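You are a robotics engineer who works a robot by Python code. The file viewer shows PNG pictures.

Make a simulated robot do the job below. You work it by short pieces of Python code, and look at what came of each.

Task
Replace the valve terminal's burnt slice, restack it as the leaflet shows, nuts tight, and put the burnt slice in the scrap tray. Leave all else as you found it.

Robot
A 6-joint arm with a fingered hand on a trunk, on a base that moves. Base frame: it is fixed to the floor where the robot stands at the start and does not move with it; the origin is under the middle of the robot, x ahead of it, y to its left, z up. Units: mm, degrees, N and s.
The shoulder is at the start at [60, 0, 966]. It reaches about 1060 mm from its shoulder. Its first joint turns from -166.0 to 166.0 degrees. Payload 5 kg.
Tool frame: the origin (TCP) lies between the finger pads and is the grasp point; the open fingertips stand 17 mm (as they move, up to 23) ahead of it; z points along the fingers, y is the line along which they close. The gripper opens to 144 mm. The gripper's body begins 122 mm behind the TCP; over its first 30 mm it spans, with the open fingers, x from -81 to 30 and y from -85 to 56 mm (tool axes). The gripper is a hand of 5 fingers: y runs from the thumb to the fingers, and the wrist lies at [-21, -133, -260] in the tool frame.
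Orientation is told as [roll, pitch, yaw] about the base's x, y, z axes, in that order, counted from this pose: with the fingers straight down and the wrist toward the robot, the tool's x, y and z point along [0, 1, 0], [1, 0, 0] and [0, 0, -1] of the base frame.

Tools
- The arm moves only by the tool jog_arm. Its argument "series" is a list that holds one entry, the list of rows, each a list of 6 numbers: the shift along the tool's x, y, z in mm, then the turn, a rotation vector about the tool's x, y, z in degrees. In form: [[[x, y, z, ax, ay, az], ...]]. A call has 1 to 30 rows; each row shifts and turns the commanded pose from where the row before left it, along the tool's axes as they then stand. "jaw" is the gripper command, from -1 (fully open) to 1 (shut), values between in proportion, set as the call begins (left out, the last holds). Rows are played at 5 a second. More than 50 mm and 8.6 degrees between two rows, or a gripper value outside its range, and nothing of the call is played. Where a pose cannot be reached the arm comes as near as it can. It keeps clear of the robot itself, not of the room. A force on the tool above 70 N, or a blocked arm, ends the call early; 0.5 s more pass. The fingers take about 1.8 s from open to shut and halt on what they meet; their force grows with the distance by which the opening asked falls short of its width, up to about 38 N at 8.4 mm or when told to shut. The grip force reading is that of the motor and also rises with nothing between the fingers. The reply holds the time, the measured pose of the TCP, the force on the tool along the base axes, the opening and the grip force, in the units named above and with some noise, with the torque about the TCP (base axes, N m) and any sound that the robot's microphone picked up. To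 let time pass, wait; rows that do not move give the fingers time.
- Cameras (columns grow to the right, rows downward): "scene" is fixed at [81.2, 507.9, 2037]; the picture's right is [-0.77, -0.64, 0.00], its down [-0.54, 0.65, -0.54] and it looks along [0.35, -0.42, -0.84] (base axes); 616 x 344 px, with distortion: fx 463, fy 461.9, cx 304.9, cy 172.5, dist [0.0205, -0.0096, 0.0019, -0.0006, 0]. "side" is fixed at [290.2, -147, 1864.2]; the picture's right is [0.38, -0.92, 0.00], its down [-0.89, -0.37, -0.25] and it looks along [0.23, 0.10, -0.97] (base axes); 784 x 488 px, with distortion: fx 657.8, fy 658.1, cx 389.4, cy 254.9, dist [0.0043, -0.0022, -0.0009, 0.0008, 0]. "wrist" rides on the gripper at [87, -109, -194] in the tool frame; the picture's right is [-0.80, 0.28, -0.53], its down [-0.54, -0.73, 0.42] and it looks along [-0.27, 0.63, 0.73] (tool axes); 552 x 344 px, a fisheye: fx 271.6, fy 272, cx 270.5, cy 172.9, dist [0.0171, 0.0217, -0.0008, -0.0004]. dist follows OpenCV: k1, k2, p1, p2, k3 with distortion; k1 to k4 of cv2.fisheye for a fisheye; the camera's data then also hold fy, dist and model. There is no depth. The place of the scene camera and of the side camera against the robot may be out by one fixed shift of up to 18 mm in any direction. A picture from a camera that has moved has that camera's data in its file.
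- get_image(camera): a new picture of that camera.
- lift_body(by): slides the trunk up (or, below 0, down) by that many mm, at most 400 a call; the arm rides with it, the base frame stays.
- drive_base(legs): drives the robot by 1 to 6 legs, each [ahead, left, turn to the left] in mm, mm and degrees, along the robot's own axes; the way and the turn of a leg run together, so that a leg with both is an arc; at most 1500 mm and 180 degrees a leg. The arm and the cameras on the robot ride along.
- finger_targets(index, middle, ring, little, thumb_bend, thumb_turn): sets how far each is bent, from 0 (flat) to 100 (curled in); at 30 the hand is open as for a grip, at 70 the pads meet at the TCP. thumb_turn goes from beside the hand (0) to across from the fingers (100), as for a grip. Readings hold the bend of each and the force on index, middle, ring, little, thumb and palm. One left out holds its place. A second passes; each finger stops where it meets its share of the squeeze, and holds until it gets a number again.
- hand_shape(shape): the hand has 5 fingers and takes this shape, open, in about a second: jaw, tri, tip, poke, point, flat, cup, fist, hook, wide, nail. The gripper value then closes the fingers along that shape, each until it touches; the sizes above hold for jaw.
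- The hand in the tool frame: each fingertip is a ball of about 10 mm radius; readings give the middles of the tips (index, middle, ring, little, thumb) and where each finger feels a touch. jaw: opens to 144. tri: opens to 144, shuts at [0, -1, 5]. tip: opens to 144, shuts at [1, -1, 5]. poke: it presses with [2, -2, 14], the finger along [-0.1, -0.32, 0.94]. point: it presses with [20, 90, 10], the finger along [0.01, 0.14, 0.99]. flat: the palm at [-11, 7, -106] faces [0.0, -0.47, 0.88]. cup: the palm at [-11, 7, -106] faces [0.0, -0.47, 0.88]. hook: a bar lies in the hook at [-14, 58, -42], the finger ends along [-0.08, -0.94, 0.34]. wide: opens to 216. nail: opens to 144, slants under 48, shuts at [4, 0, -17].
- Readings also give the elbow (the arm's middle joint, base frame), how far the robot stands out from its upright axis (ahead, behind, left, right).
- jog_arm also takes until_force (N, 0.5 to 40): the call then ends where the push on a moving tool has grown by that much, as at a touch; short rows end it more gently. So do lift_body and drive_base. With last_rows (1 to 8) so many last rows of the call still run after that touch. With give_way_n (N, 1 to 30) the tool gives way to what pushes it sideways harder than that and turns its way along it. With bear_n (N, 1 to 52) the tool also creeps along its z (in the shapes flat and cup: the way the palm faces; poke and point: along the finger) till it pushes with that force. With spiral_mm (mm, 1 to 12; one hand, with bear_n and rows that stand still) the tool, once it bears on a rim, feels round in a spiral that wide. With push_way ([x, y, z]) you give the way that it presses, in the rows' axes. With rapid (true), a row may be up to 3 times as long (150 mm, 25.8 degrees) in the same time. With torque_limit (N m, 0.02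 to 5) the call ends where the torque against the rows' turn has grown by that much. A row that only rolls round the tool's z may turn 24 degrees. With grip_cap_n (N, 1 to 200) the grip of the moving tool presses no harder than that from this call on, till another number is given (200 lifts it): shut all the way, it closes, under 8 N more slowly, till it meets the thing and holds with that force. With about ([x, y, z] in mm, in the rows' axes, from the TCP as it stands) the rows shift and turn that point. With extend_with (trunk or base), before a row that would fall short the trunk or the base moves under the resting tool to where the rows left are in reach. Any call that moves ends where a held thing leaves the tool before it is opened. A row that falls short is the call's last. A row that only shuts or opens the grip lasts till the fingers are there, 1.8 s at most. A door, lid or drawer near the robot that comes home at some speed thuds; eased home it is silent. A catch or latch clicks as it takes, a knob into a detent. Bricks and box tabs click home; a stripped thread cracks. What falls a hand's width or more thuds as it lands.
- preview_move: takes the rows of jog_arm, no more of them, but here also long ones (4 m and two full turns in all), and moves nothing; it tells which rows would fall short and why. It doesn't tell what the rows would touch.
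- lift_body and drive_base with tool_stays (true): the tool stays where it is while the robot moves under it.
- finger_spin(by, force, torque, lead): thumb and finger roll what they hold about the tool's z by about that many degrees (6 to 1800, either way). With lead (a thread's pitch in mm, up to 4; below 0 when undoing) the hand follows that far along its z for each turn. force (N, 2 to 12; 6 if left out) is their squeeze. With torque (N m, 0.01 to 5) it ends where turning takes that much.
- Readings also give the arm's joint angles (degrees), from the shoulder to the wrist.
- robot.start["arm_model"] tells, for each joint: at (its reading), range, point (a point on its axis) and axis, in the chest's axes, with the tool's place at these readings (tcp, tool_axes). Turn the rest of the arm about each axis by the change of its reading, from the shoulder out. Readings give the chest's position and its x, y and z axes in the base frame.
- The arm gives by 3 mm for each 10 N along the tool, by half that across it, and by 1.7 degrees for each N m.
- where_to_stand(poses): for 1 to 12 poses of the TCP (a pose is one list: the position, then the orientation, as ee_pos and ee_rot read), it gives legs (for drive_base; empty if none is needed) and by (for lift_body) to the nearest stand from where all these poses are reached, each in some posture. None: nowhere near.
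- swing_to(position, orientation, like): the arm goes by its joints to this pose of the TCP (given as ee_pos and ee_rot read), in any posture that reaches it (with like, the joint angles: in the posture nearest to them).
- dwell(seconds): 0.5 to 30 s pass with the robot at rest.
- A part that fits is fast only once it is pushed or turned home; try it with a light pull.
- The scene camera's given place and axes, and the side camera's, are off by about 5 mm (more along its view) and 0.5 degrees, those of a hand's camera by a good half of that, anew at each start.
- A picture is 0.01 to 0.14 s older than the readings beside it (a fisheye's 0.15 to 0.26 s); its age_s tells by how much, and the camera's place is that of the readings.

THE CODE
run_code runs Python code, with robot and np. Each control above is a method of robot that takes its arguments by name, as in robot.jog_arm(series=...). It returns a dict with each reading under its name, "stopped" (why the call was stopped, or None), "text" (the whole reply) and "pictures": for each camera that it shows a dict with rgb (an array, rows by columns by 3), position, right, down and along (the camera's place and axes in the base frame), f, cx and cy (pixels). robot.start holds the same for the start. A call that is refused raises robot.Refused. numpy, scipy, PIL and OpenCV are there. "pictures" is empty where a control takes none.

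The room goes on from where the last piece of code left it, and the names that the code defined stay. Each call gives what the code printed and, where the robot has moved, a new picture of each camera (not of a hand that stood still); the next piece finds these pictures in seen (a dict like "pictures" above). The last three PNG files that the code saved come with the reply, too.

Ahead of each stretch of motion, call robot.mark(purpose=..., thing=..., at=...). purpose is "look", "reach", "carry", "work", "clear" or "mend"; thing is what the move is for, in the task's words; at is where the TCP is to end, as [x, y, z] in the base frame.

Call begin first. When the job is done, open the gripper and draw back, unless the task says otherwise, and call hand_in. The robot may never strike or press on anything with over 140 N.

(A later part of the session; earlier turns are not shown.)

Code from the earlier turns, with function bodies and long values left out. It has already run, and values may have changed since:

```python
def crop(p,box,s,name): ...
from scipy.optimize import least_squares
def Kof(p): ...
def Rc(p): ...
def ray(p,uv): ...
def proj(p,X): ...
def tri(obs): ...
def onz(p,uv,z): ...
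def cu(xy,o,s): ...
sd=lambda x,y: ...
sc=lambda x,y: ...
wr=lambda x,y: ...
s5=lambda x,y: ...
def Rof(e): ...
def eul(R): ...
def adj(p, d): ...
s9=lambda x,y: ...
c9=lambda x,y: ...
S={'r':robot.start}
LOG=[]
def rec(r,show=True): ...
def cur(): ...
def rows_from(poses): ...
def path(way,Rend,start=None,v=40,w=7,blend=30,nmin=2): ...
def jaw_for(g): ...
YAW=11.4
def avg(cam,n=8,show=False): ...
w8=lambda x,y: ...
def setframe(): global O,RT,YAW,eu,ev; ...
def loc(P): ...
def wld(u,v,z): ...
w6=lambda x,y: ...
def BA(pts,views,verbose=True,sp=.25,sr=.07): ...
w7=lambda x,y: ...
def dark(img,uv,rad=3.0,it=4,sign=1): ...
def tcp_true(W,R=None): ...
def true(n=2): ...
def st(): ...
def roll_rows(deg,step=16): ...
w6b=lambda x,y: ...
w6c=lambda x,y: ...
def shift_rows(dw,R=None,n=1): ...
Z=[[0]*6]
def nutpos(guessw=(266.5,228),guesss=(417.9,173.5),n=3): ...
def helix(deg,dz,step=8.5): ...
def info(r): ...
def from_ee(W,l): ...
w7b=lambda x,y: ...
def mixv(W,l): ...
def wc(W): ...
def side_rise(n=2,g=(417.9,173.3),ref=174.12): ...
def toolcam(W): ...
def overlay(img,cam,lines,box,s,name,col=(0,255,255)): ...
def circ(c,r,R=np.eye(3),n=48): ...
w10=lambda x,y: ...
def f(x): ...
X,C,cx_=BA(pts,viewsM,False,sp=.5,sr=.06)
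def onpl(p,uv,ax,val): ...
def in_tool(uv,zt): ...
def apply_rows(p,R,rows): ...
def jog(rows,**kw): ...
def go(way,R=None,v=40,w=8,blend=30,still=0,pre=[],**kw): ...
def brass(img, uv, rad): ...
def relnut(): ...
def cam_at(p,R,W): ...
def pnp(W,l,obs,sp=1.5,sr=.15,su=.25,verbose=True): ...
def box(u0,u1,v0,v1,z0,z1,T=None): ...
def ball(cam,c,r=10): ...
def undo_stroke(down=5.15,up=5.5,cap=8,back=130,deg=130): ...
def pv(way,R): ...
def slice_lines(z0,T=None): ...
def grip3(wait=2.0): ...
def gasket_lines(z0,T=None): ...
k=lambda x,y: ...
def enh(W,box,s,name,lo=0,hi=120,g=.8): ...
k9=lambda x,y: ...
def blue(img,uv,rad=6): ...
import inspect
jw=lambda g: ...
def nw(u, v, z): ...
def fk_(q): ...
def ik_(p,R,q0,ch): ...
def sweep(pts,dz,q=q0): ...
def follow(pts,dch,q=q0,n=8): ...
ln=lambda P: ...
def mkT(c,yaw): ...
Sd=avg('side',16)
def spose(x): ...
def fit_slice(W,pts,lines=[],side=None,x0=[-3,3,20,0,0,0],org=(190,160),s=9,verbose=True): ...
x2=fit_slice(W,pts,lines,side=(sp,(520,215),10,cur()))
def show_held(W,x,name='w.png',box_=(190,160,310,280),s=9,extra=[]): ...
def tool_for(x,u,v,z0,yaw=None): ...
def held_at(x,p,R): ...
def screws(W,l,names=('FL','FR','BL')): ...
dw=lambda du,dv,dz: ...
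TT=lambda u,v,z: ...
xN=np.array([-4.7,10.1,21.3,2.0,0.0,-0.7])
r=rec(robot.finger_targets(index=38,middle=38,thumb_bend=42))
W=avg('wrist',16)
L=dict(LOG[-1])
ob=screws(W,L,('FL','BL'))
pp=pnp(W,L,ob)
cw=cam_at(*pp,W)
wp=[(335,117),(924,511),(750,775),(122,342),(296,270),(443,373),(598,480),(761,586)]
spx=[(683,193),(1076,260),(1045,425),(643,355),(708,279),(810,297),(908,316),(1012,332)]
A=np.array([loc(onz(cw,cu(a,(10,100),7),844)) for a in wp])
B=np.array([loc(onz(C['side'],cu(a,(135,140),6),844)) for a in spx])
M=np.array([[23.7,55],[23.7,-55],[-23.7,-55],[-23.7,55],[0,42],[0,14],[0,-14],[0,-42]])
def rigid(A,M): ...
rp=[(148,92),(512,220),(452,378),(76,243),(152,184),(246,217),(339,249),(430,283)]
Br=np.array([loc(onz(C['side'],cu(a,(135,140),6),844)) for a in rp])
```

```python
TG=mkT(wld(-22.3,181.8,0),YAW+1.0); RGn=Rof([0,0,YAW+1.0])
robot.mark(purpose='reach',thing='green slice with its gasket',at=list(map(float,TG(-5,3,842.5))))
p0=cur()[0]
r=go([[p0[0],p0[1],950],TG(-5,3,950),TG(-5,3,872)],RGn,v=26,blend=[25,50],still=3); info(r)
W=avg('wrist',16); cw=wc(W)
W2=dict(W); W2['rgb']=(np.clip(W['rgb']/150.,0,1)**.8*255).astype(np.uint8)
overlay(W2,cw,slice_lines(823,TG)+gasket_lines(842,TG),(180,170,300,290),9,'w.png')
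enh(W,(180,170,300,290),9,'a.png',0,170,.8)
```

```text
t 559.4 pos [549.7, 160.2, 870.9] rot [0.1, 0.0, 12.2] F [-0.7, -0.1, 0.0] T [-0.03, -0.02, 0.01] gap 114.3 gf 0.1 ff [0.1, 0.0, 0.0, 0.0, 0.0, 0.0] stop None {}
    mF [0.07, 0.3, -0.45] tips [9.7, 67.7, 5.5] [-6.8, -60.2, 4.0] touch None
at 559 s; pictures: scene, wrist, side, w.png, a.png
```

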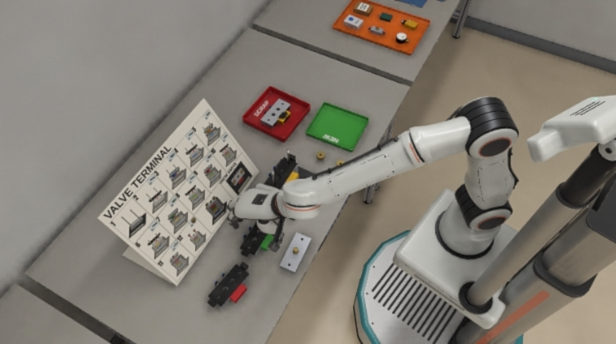

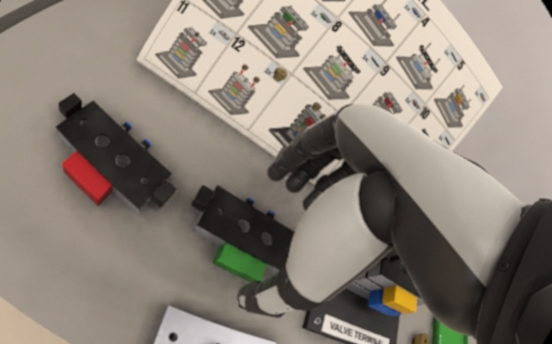

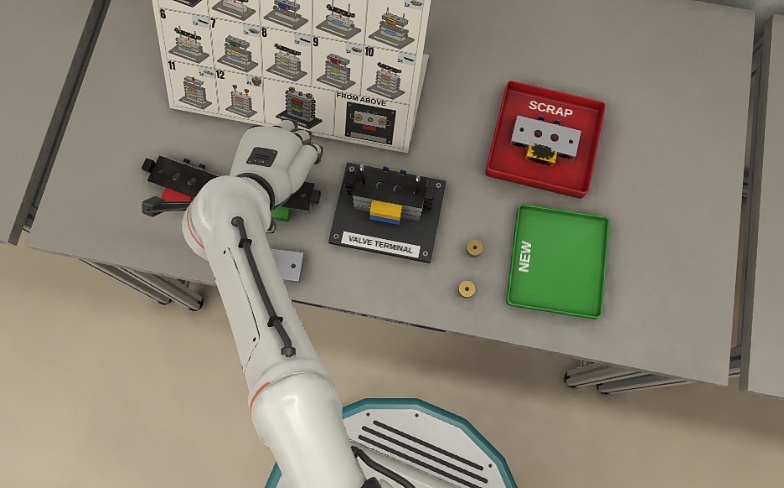

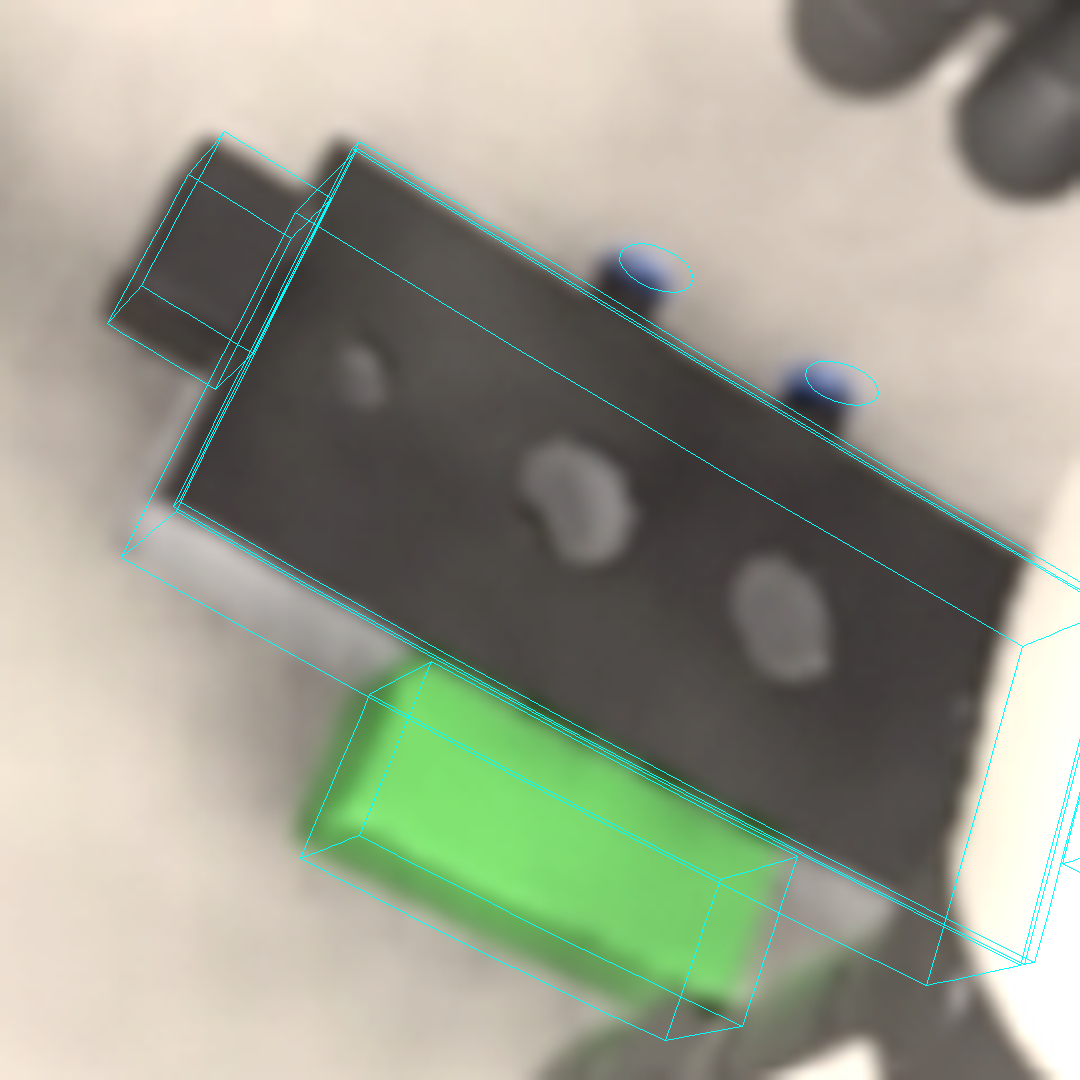

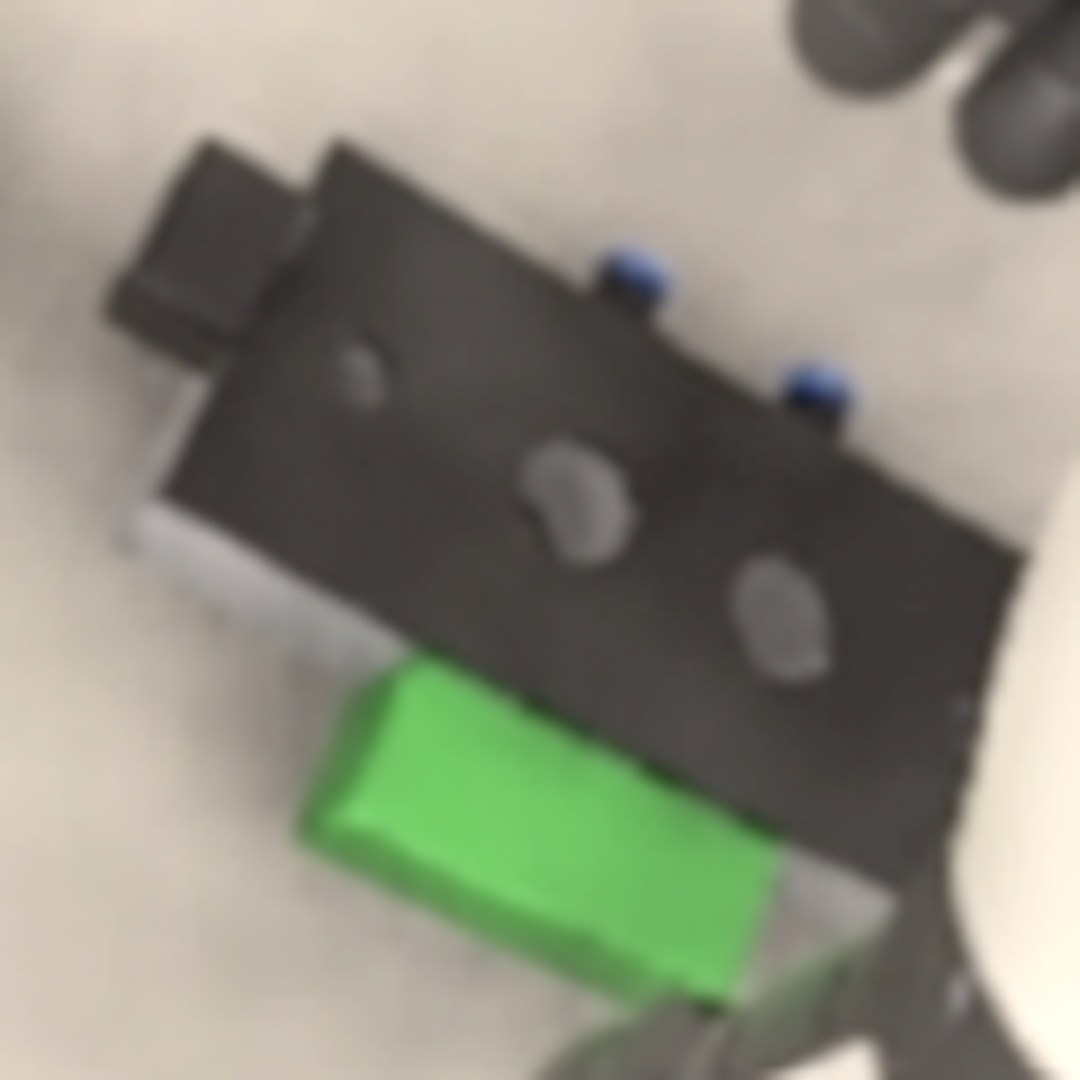

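```python
P13=[(23.7,55,21),(-23.7,55,19),(10,69.5,30.5),(-10,69.5,30.5),(-10,56.5,30.5),(-10,69.5,19),(-24,54.5,0),(-44.5,23.5,18),(-24,23.5,18),(-44.5,23.5,1),(0,42,21),(0,14,21),(0,-14,21)]
pk=[(339,134),(160,492),(210,132),(130,268),(240,335),(100,311),(122,540),(342,812),(414,650),(297,830),(365,371),(580,500),(783,615)]
x=fit_slice(W,list(zip(P13,pk)),[((23.7,21),(1025,550)),((23.7,21),(720,373)),((-23.7,19),(890,892))],org=(180,170),x0=[-3,5,48,0,0,0])
print(held_at(x,*cur())[:2], loc(cur()[0]))
for l in LOG:
    if 451<l['time']<458: print(l['time'],loc(np.array(l['ee_pos'])),l['force'],l['finger forces'],l['touch'])
```

```text
x [-3.64  9.75 52.7   0.35 -1.84  0.66] sd [0.45 0.59 0.94 0.73 0.76 0.39] 
res [ 1.   0.7  0.2 -0.3  0.4 -0.5 -0.   0.6 -0.2  0.6  0.   0.3 -0.6  0.4  0.  -0.2  0.1 -0.8 -0.9  0.8 -0.2 -0.5 -0.2 -0.7  0.2 -0.3  0.2 -0.3 -0.2]
(array([-18.5 , 182.25, 818.2 ]), array([-1.75,  0.34,  0.16])) [-28.29 185.66 870.9 ]
451.6 [-27.1  187.05 856.4 ] [-0.3, -0.6, -1.4] [5.3, 2.4, 0.0, 0.0, 7.9, 0.1] [[12.9, 41.7, 9.3], [-17.9, 41.6, 11.8], None, None, [-2.0, -38.3, 7.1]]
453.9 [-27.16 186.25 843.2 ] [0.2, 0.2, 0.3] [5.5, 2.5, 0.0, 0.1, 7.6, 0.1] [[12.8, 41.5, 10.4], [-17.2, 44.1, 14.8], None, None, [-3.4, -37.6, 6.7]]
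Traceback (most recent call last):
  File "code112", line 7, in <module>
    if 451<l['time']<458: print(l['time'],loc(np.array(l['ee_pos'])),l['force'],l['finger forces'],l['touch'])
                                                                                                   ~^^^^^^^^^
KeyError: 'touch'
at 559 s; pictures: none, as the robot has not moved
```

```python
S['cmd']=cur()
r=jog([[0.5,1.2,2,0,0,0],[0.4,1.0,4,0,0,0],[0,0,5,0,0,0],[0,0,5,0,0,0],[0,0,5,0,0,0],[0,0,5,0,0,0],[0,0,3.2,0,0,0]]+Z*2,jaw=jw(91),until_force=5,grip_cap_n=12); info(r); print(loc(cur()[0]))
W0=avg('wrist',12); L0=dict(LOG[-1])
if not r['stopped']:
    r=grip3(1.5)
W=avg('wrist',16)
enh(W0,(190,160,310,280),9,'a.png',0,170,.8);enh(W,(190,160,310,280),9,'w.png',0,170,.8)
```

```text
t 561.7 pos [551.6, 161.8, 843.4] rot [0.1, 0.0, 12.2] F [0.1, 0.4, 0.3] T [0.0, -0.02, 0.03] gap 91.7 gf 0.0 ff [0.1, 0.0, 0.1, 0.0, 0.0, 0.0] stop None {}
    mF [0.03, -0.29, -0.04] tips [8.9, 55.4, 6.1] [-0.3, -56.2, 4.4] touch None
[-26.12 186.85 843.4 ]
t 562.9 pos [551.9, 162.7, 843.1] rot [0.0, -0.1, 12.2] F [-1.8, 1.1, 3.7] T [0.02, -0.1, 0.04] gap 82.3 gf 5.4 ff [2.5, 2.9, 0.0, 0.0, 5.9, 0.0] stop None {}
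t 564.4 pos [551.9, 162.7, 843.1] rot [0.0, -0.2, 12.2] F [-1.3, 0.4, 4.4] T [-0.01, -0.13, 0.05] gap 82.3 gf 5.9 ff [2.5, 2.9, 0.1, 0.0, 6.0, 0.1] stop None {}
    mF [-1.26, 0.42, 3.18] tips [14.7, 53.5, 7.9] [0.2, -42.6, 4.9] touch [[11.3, 46.5, 10.4], [-19.0, 47.3, 11.4], None, None, [-0.7, -33.8, 4.5]]
    TCP [-25.64 187.68 843.1 ] touches [array([ 20.73, 199.64, 832.86]), array([ 21.96, 169.35, 831.87]), array([-59.41, 186.49, 838.48])]
at 564 s; pictures: scene, wrist, side, a.png, w.png
```

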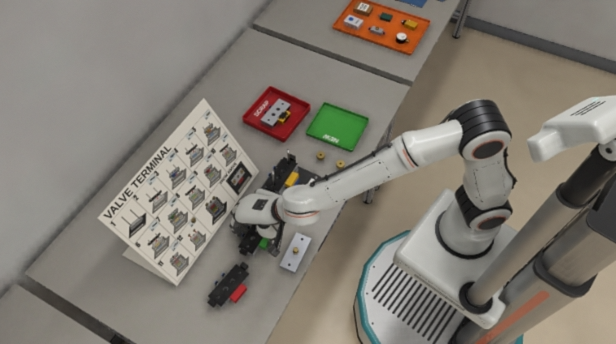

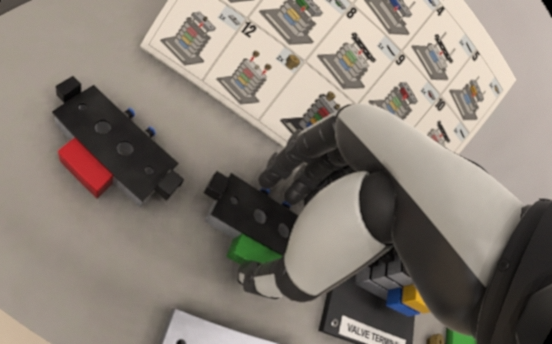

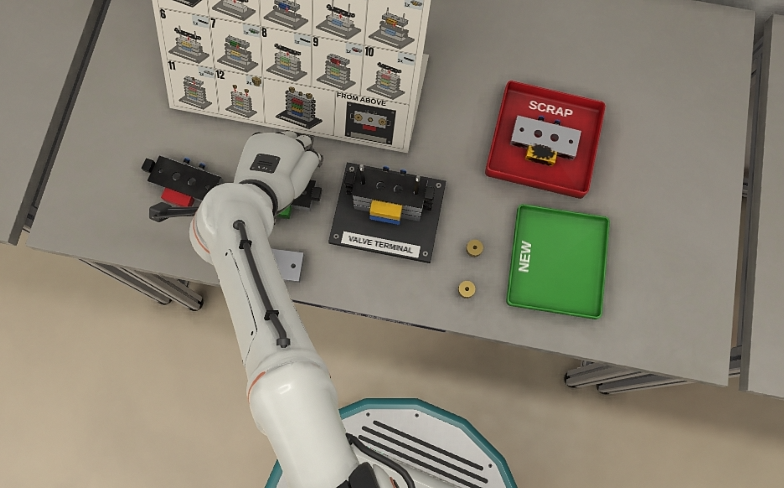

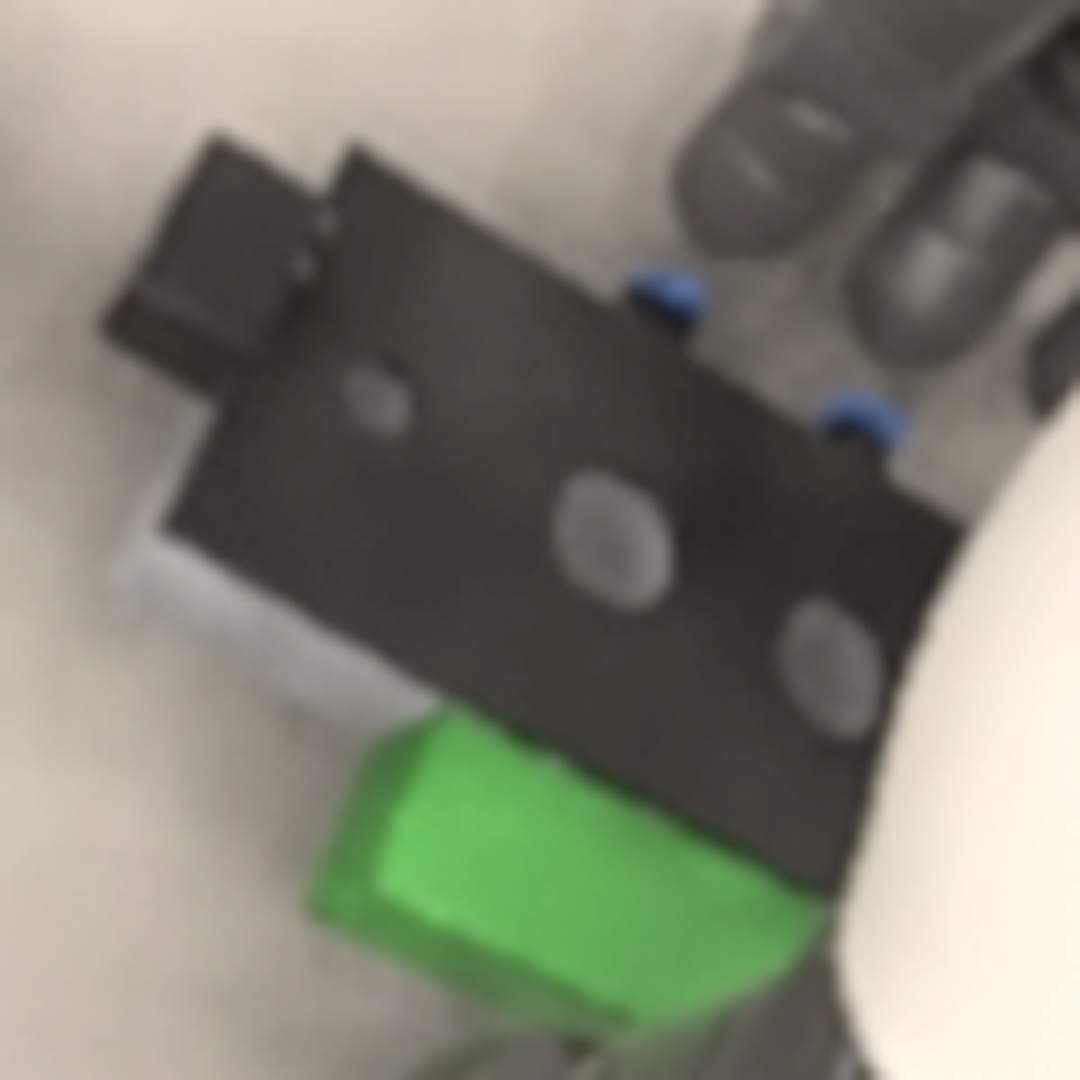

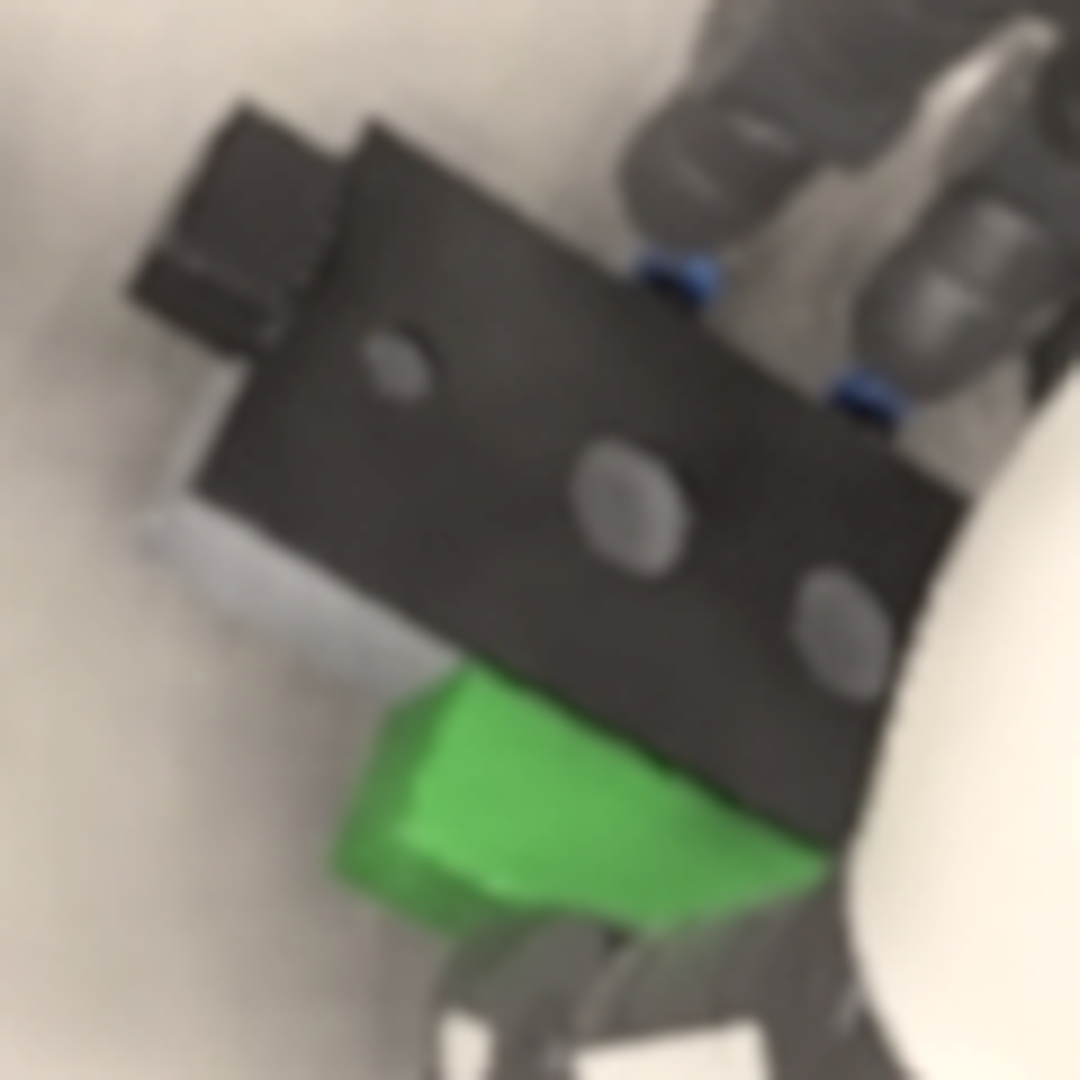

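```python
xGr=np.array([-3.4,9.5,21.3,2.0,0.0,0.3])
pt,Rt=tool_for(xGr,0,0,973)
robot.mark(purpose='carry',thing='green slice with its gasket',at=list(map(float,pt)))
S['cmd']=cur(); p0=cur()[0]
r=go([p0+[0,0,164],pt+[0,0,13],pt],Rt,v=20,w=6,blend=[60,12],still=3,pre=shift_rows([0,0,2])+shift_rows([0,0,4])); info(r)
W=avg('wrist',16); L=dict(LOG[-1]); ob=screws(W,L); pp=pnp(W,L,ob); print(held_at(xGr,*pp)); print(held_at(xGr,*cur()))
show_held(W,xGr)
enh(W,(190,160,310,280),9,'a.png',0,150,.8)
```

```text
t 565.7 pos [551.6, 162.2, 860.4] rot [0.1, 0.1, 12.0] F [-0.1, -0.4, -0.5] T [0.01, -0.01, 0.02] gap 68.2 gf 0.0 ff [0.0, 0.1, 0.1, 0.0, 0.0, 0.0] stop stopped in row 5: the held thing left the tool; the commanded pose is now the measured one {}
    mF None tips [14.3, 50.1, 9.4] [-1.3, -31.1, 3.5] touch None
FR boolean index did not match indexed array along axis 0; size of axis is 1 but size of corresponding boolean axis is 15
pnp corr [  7.53 -11.27 -16.37   0.3   -0.19  -0.88] res [-0.87 -1.85  1.1   2.2 ]
(array([-11.34, 171.4 , 822.73]), array([ 0.37,  1.86, -0.55]), [array([-10.93, 213.4 , 822.99]), array([-11.75, 129.4 , 822.47])])
(array([-16.54, 183.98, 839.08]), array([0.09, 2.1 , 0.32]), [array([-16.77, 225.98, 839.15]), array([-16.31, 141.98, 839.01])])
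at 566 s; pictures: scene, wrist, side, w.png, a.png
```

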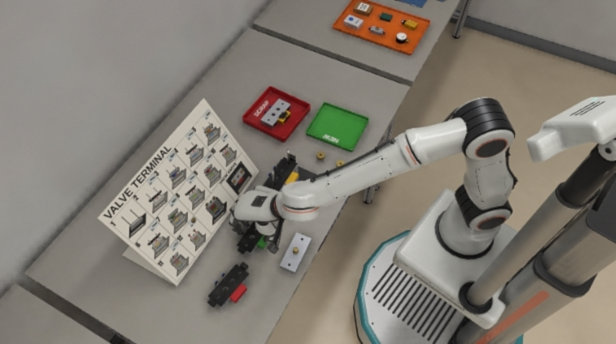

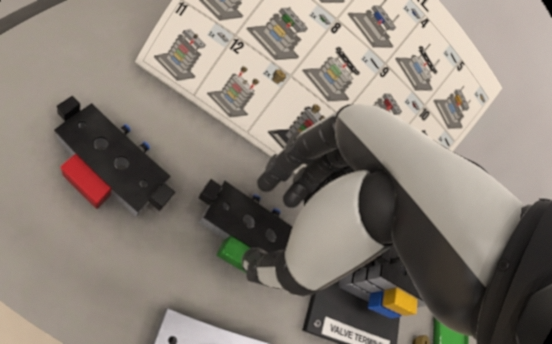

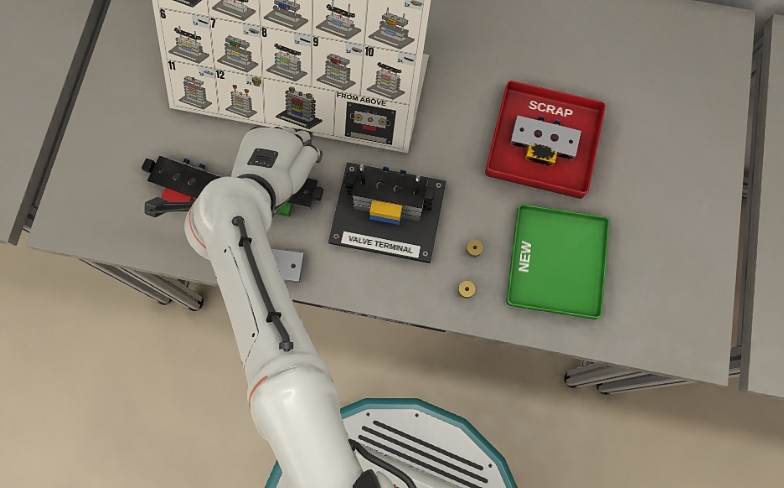

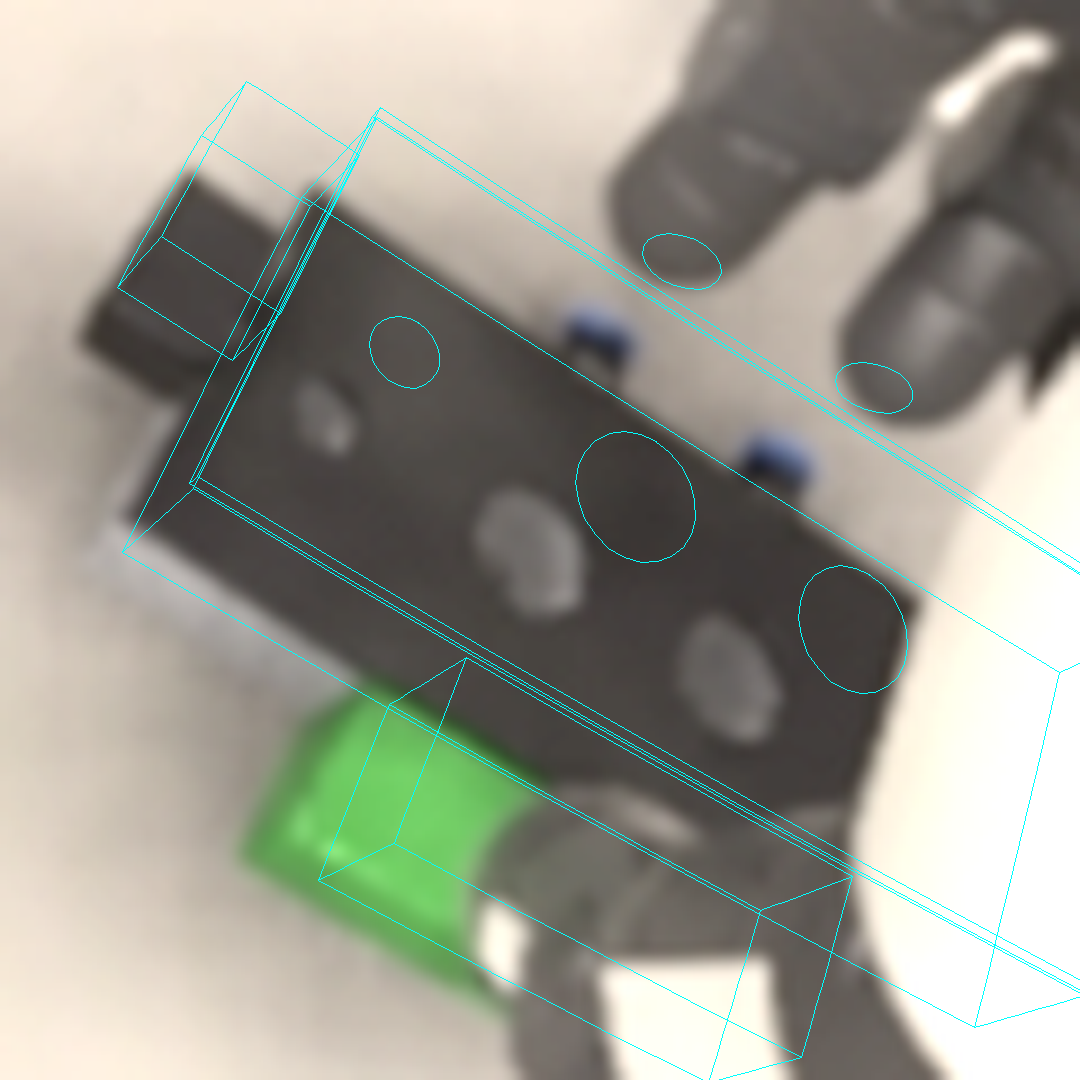

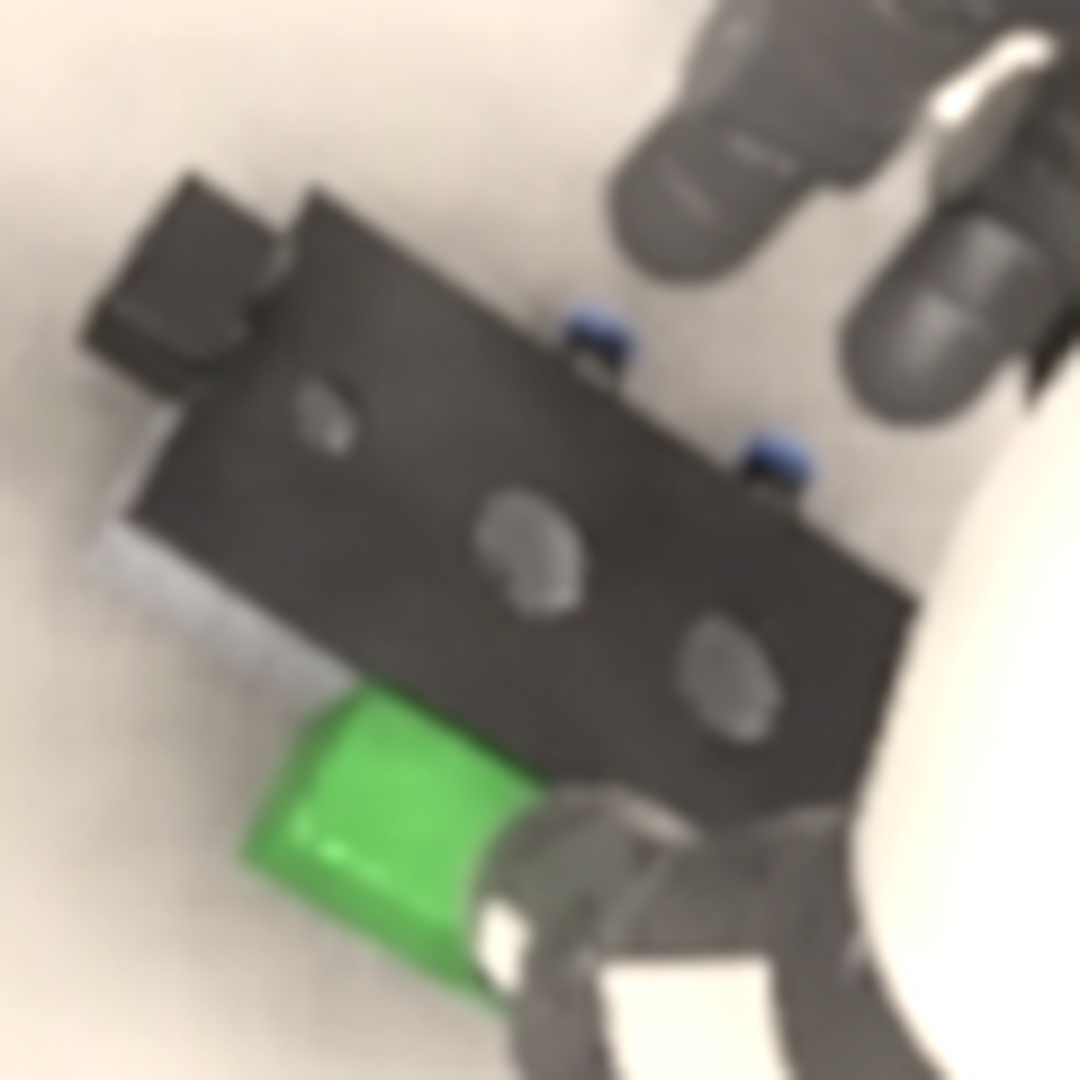

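```python
def fit_flat(cam,pts,lines,z0,x0,org=(190,160),s=9):
    P=np.array([a for a,_ in pts],float); U=np.array([cu(b,org,s) for _,b in pts])
    def f(x):
        T=mkT(wld(x[0],x[1],0),YAW+x[2]); e=list((proj(cam,np.array([T(a[0],a[1],a[2]+z0) for a in P]))-U).ravel())
        for (u,z),b in lines:
            L=proj(cam,np.array([T(u,v,z+z0) for v in np.linspace(-55,55,111)])); q=np.array(cu(b,org,s)); i=min(np.argmin(np.linalg.norm(L-q,axis=1)),109); d=L[i+1]-L[i]; d/=np.linalg.norm(d); e.append(d[0]*(q-L[i])[1]-d[1]*(q-L[i])[0])
        return np.array(e)
    sol=least_squares(f,x0); print('flat',sol.x,'res',np.round(sol.fun,1)); return sol.x
pk=[(315,180),(122,517),(191,167),(105,297),(213,368),(75,340),(85,560),(293,828),(368,680),(238,858),(330,413),(530,552),(728,679)]
cam=cam_at(*cur(),W)
xf=fit_flat(cam,list(zip(P13,pk)),[((23.7,21),(918,603)),((23.7,21),(680,433))],821.7,[-18,184,-1])
xf2=fit_flat(wc(W),list(zip(P13,pk)),[((23.7,21),(918,603)),((23.7,21),(680,433))],821.7,[-18,184,-1])
print(loc(cur()[0]))
TG=mkT(wld(xf[0],xf[1],0),YAW+xf[2])
W2=dict(W); W2['rgb']=(np.clip(W['rgb']/150.,0,1)**.8*255).astype(np.uint8)
overlay(W2,cam,slice_lines(821.7,TG)+gasket_lines(840.7,TG),(190,160,310,280),9,'w.png')
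```

```text
flat [-17.11 184.45  -2.93] res [ 1.6 -1.5 -0.5 -0.2  0.3 -3.  -0.6 -1.3 -0.5 -0.7 -1.3 -1.4 -2.5  1.4 -0.6  3.9  0.5  1.4 -1.4  3.6  0.4 -1.3  2.2 -0.4  3.   0.7 -1.9 -1.5]
flat [-17.59 183.95  -2.81] res [ 1.6 -1.5 -0.4 -0.2  0.3 -3.  -0.6 -1.3 -0.5 -0.6 -1.3 -1.4 -2.5  1.4 -0.6  3.8  0.5  1.4 -1.4  3.6  0.4 -1.3  2.1 -0.4  2.9  0.7 -1.9 -1.5]
[-26.04 187.24 860.4 ]
at 566 s; pictures: w.png
```

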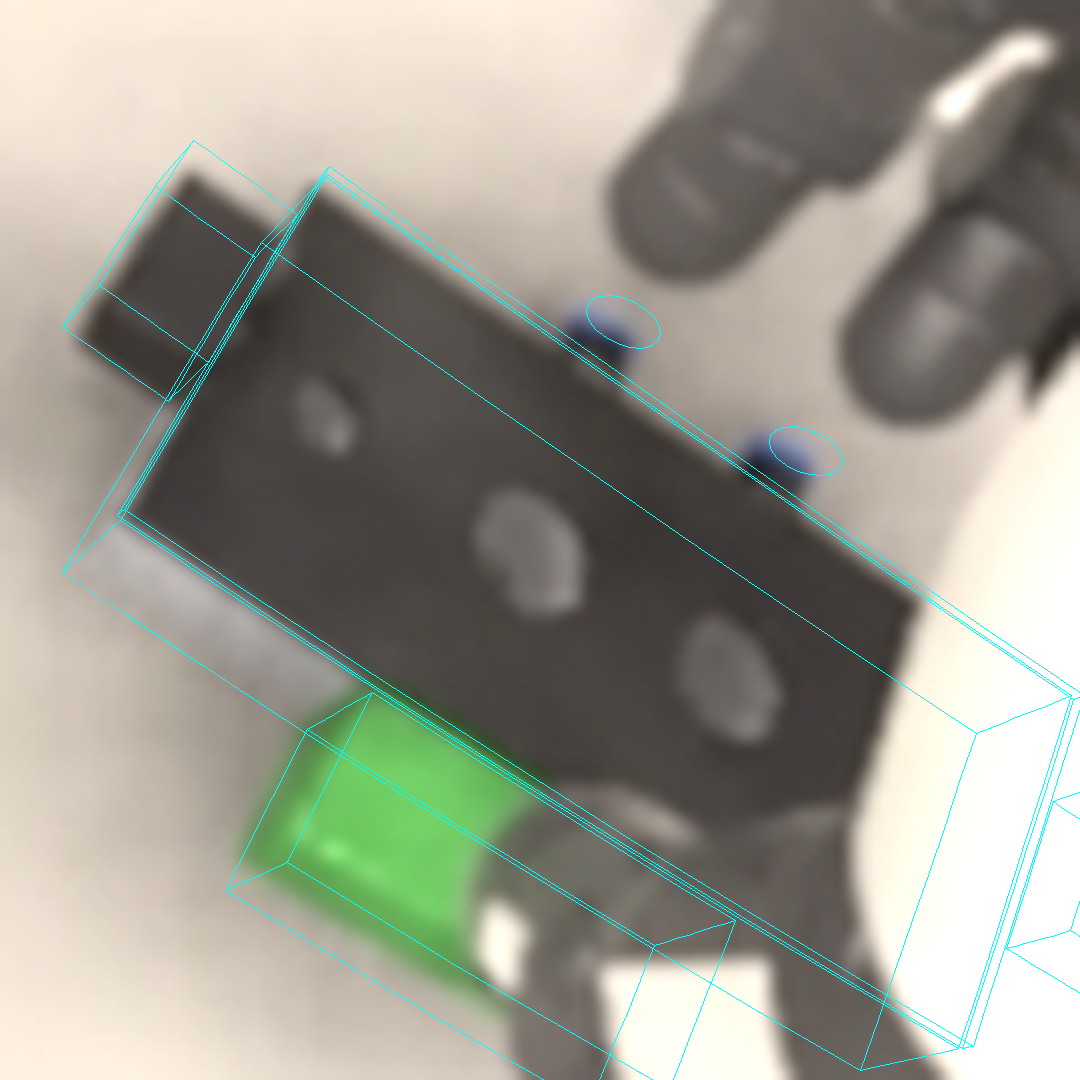

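```python
robot.mark(purpose='mend',thing='green slice with its gasket',at=list(map(float,wld(-22,187,840))))
r=jog(Z*4,jaw=jw(91),grip_cap_n=17); info(r); print(loc(cur()[0]))
W=avg('wrist',16); cam=cam_at(*cur(),W)
enh(W,(180,165,300,285),9,'a.png',0,150,.8)
```

```text
t 566.6 pos [551.3, 161.7, 860.0] rot [0.1, 0.1, 12.0] F [0.2, 0.2, -1.0] T [0.0, 0.02, 0.01] gap 89.9 gf 0.0 ff [0.1, 0.1, 0.0, 0.0, 0.0, 0.0] stop None {}
    mF [-0.15, -0.25, -0.05] tips [7.3, 54.9, 6.0] [0.2, -57.3, 4.0] touch None
[-26.43 186.81 860.  ]
at 567 s; pictures: scene, wrist, side, a.png
```

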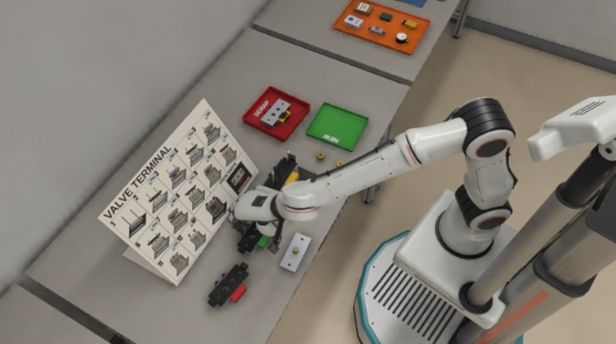

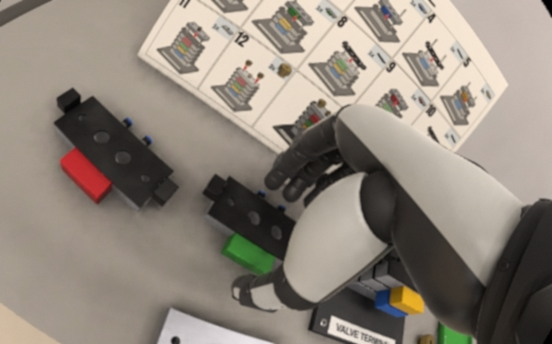

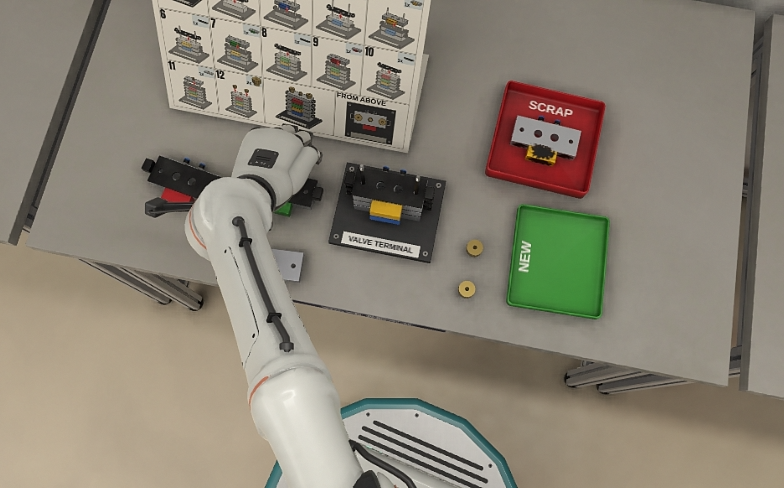

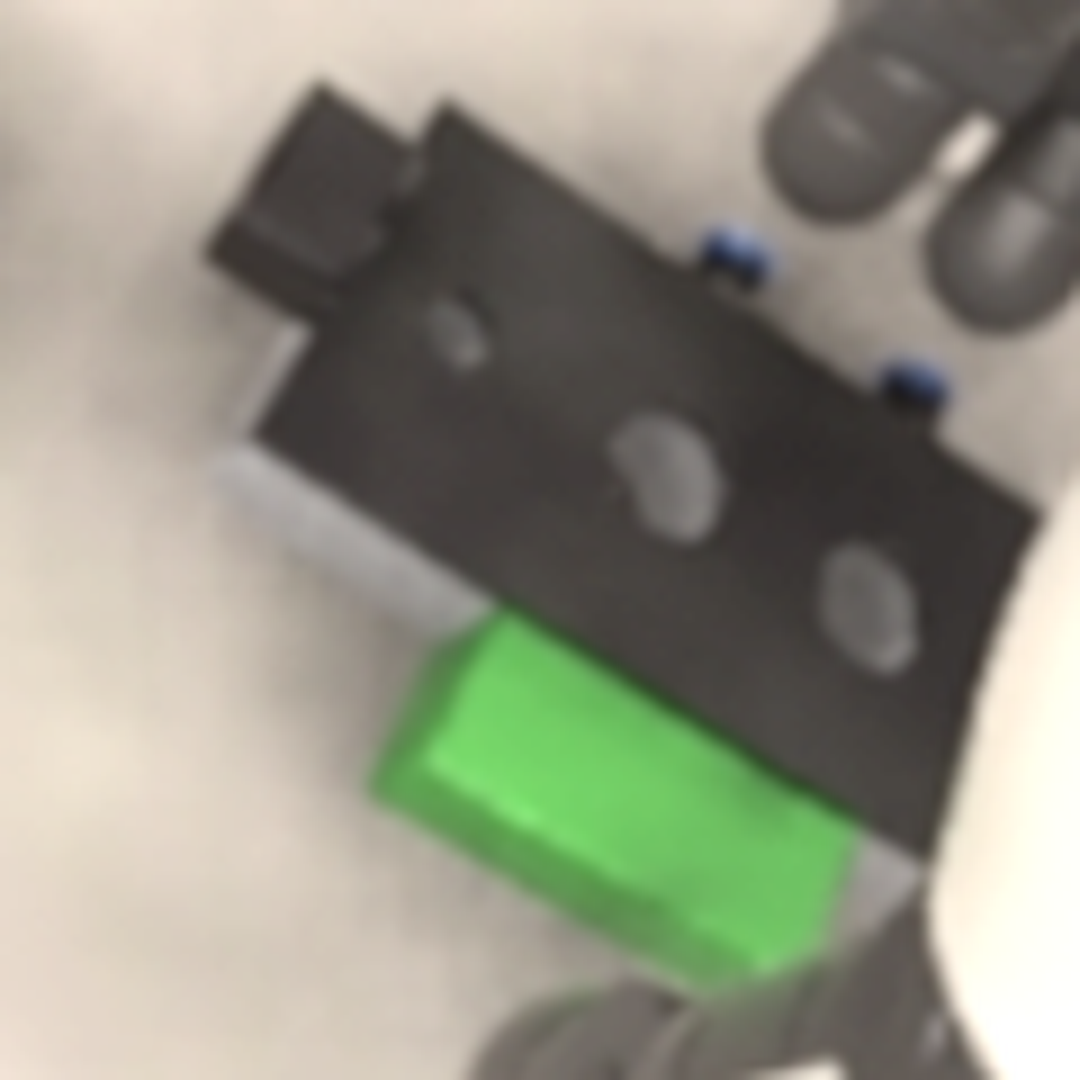

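```python
pk=[(446,96),(251,437),(321,76),(240,212),(345,282),(201,255),(208,482),(425,760),(503,606),(366,790),(461,329),(668,476),(870,607)]
lnn=[((23.7,21),(1040,515)),((23.7,21),(820,362)),((-23.7,19),(925,865))]
xf=fit_flat(cam,list(zip(P13,pk)),lnn,821.7,[-18,184,-1],org=(180,165))
xf2=fit_flat(wc(W),list(zip(P13,pk)),lnn,821.7,[-18,184,-1],org=(180,165))
x=fit_slice(W,list(zip(P13,pk)),lnn,org=(180,165),x0=[-3,5,40,0,0,0]); print(held_at(x,*cur())[:2])
TG=mkT(wld(xf[0],xf[1],0),YAW+xf[2])
W2=dict(W); W2['rgb']=(np.clip(W['rgb']/150.,0,1)**.8*255).astype(np.uint8)
overlay(W2,cam,slice_lines(821.7,TG)+gasket_lines(840.7,TG),(180,165,300,285),9,'w.png')
```

```text
flat [-11.62 181.79  -2.79] res [ 1.3 -0.4  0.2 -0.3  0.6 -1.3 -0.5 -0.6 -0.2  0.1 -0.4 -0.6 -1.5  1.3 -0.4  1.9  0.   0.4 -1.   1.9  0.3 -0.7  0.9 -0.9  0.9 -0.3 -0.9 -1.   0.3]
flat [-12.1  181.35  -2.68] res [ 1.3 -0.4  0.2 -0.3  0.6 -1.2 -0.5 -0.6 -0.2  0.1 -0.4 -0.6 -1.5  1.3 -0.4  1.9  0.   0.4 -1.   1.9  0.3 -0.7  0.9 -0.9  0.8 -0.4 -0.9 -1.   0.2]
x [-7.06 18.12 44.68  0.46 -0.84  3.7 ] sd [0.51 0.74 1.06 0.81 0.82 0.47] 
res [ 1.   0.8  0.6 -0.5  0.7 -0.1 -0.1 -0.  -0.2  0.3  0.2 -0.  -0.7  1.2 -0.5  0.5 -0.3 -0.3 -0.7  0.8  0.1 -0.4  0.1 -1.  -0.4 -0.9 -0.1 -0.1 -0.2]
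(array([ -8.31, 180.02, 815.28]), array([-0.74,  0.56, -3.08]))
at 567 s; pictures: w.png
```

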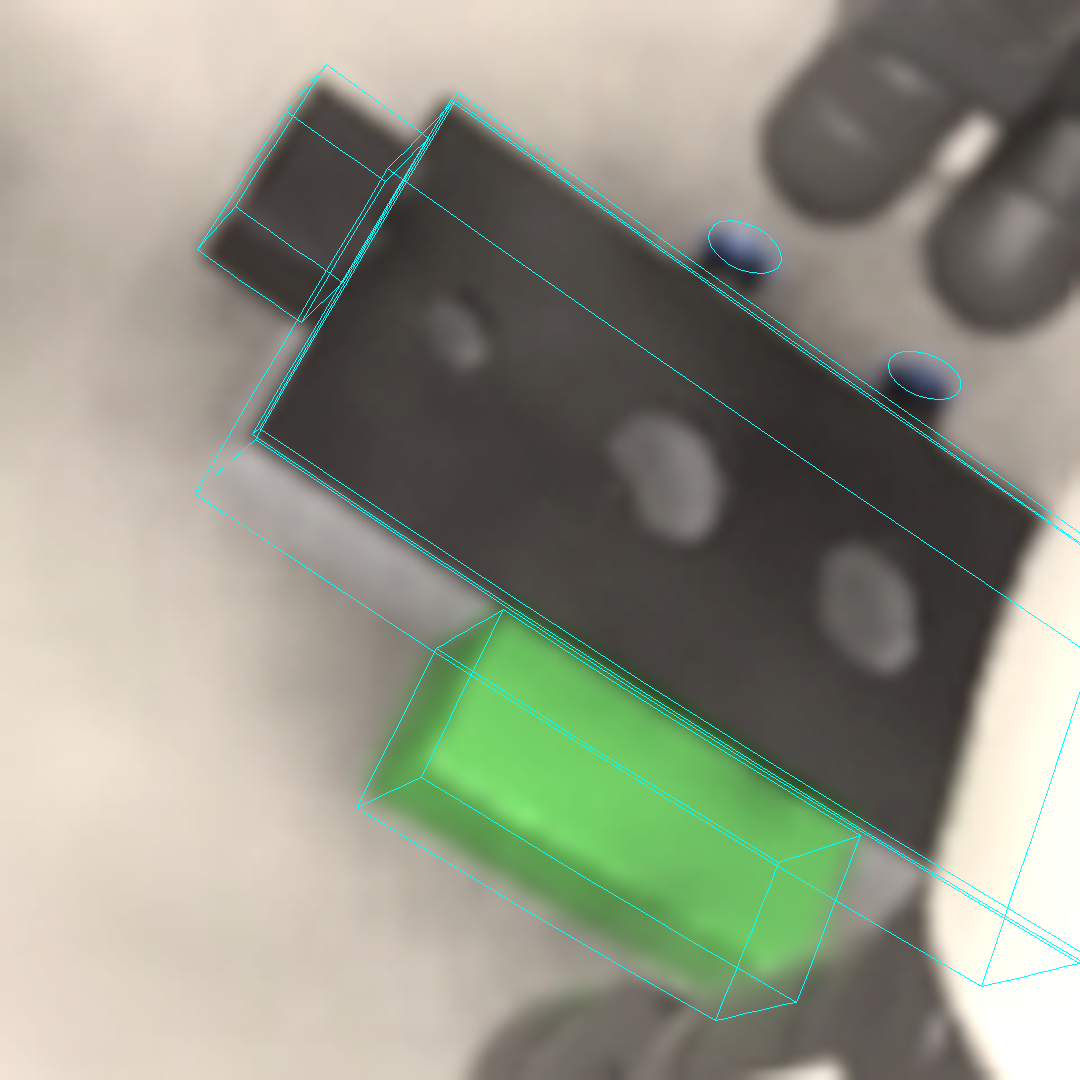

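```python
xg=np.array([-3,6,19,1.5,0,0])
pt,Rt=tool_for(xg,-11.4,181.4,821.7,YAW-2.8)
S['cmd']=cur()
r=go([pt+[0,0,18],pt+[0,0,3]],Rt,v=6,blend=5,until_force=4)
if not r['stopped']:
    r=jog(shift_rows([0,0,-7],n=5)+shift_rows([0,0,0.6])+Z*2,until_force=2.5,last_rows=3); info(r)
print(loc(cur()[0]),r['fingertips'])
W0=avg('wrist',12); enh(W0,(190,160,310,280),9,'a.png',0,170,.8)
```

```text
t 568.4 pos [559.0, 159.7, 844.8] rot [-0.3, -1.4, 8.8] F [-0.2, 0.0, -0.8] T [0.0, -0.03, 0.0] gap 89.9 gf 0.0 ff [0.1, 0.1, 0.0, 0.1, 0.0, 0.0] stop None {}
t 570.6 pos [558.7, 161.3, 838.0] rot [-0.3, -1.4, 8.9] F [1.1, -0.2, 0.2] T [0.0, 0.01, -0.01] gap 89.9 gf 0.1 ff [0.1, 0.0, 0.0, 0.1, 0.6, 0.0] stop None {}
    mF [-0.14, -0.64, 0.97] tips [7.3, 54.9, 6.0] [0.2, -57.3, 4.0] touch [None, None, None, None, [4.8, -63.2, 17.2]]
[-19.25 184.96 838.  ] [[7.3, 54.9, 6.0], [-15.6, 54.7, 5.4], [-38.9, 56.1, 0.4], [-59.9, 59.3, -16.6], [0.2, -57.3, 4.0]]
at 571 s; pictures: scene, wrist, side, a.png
```

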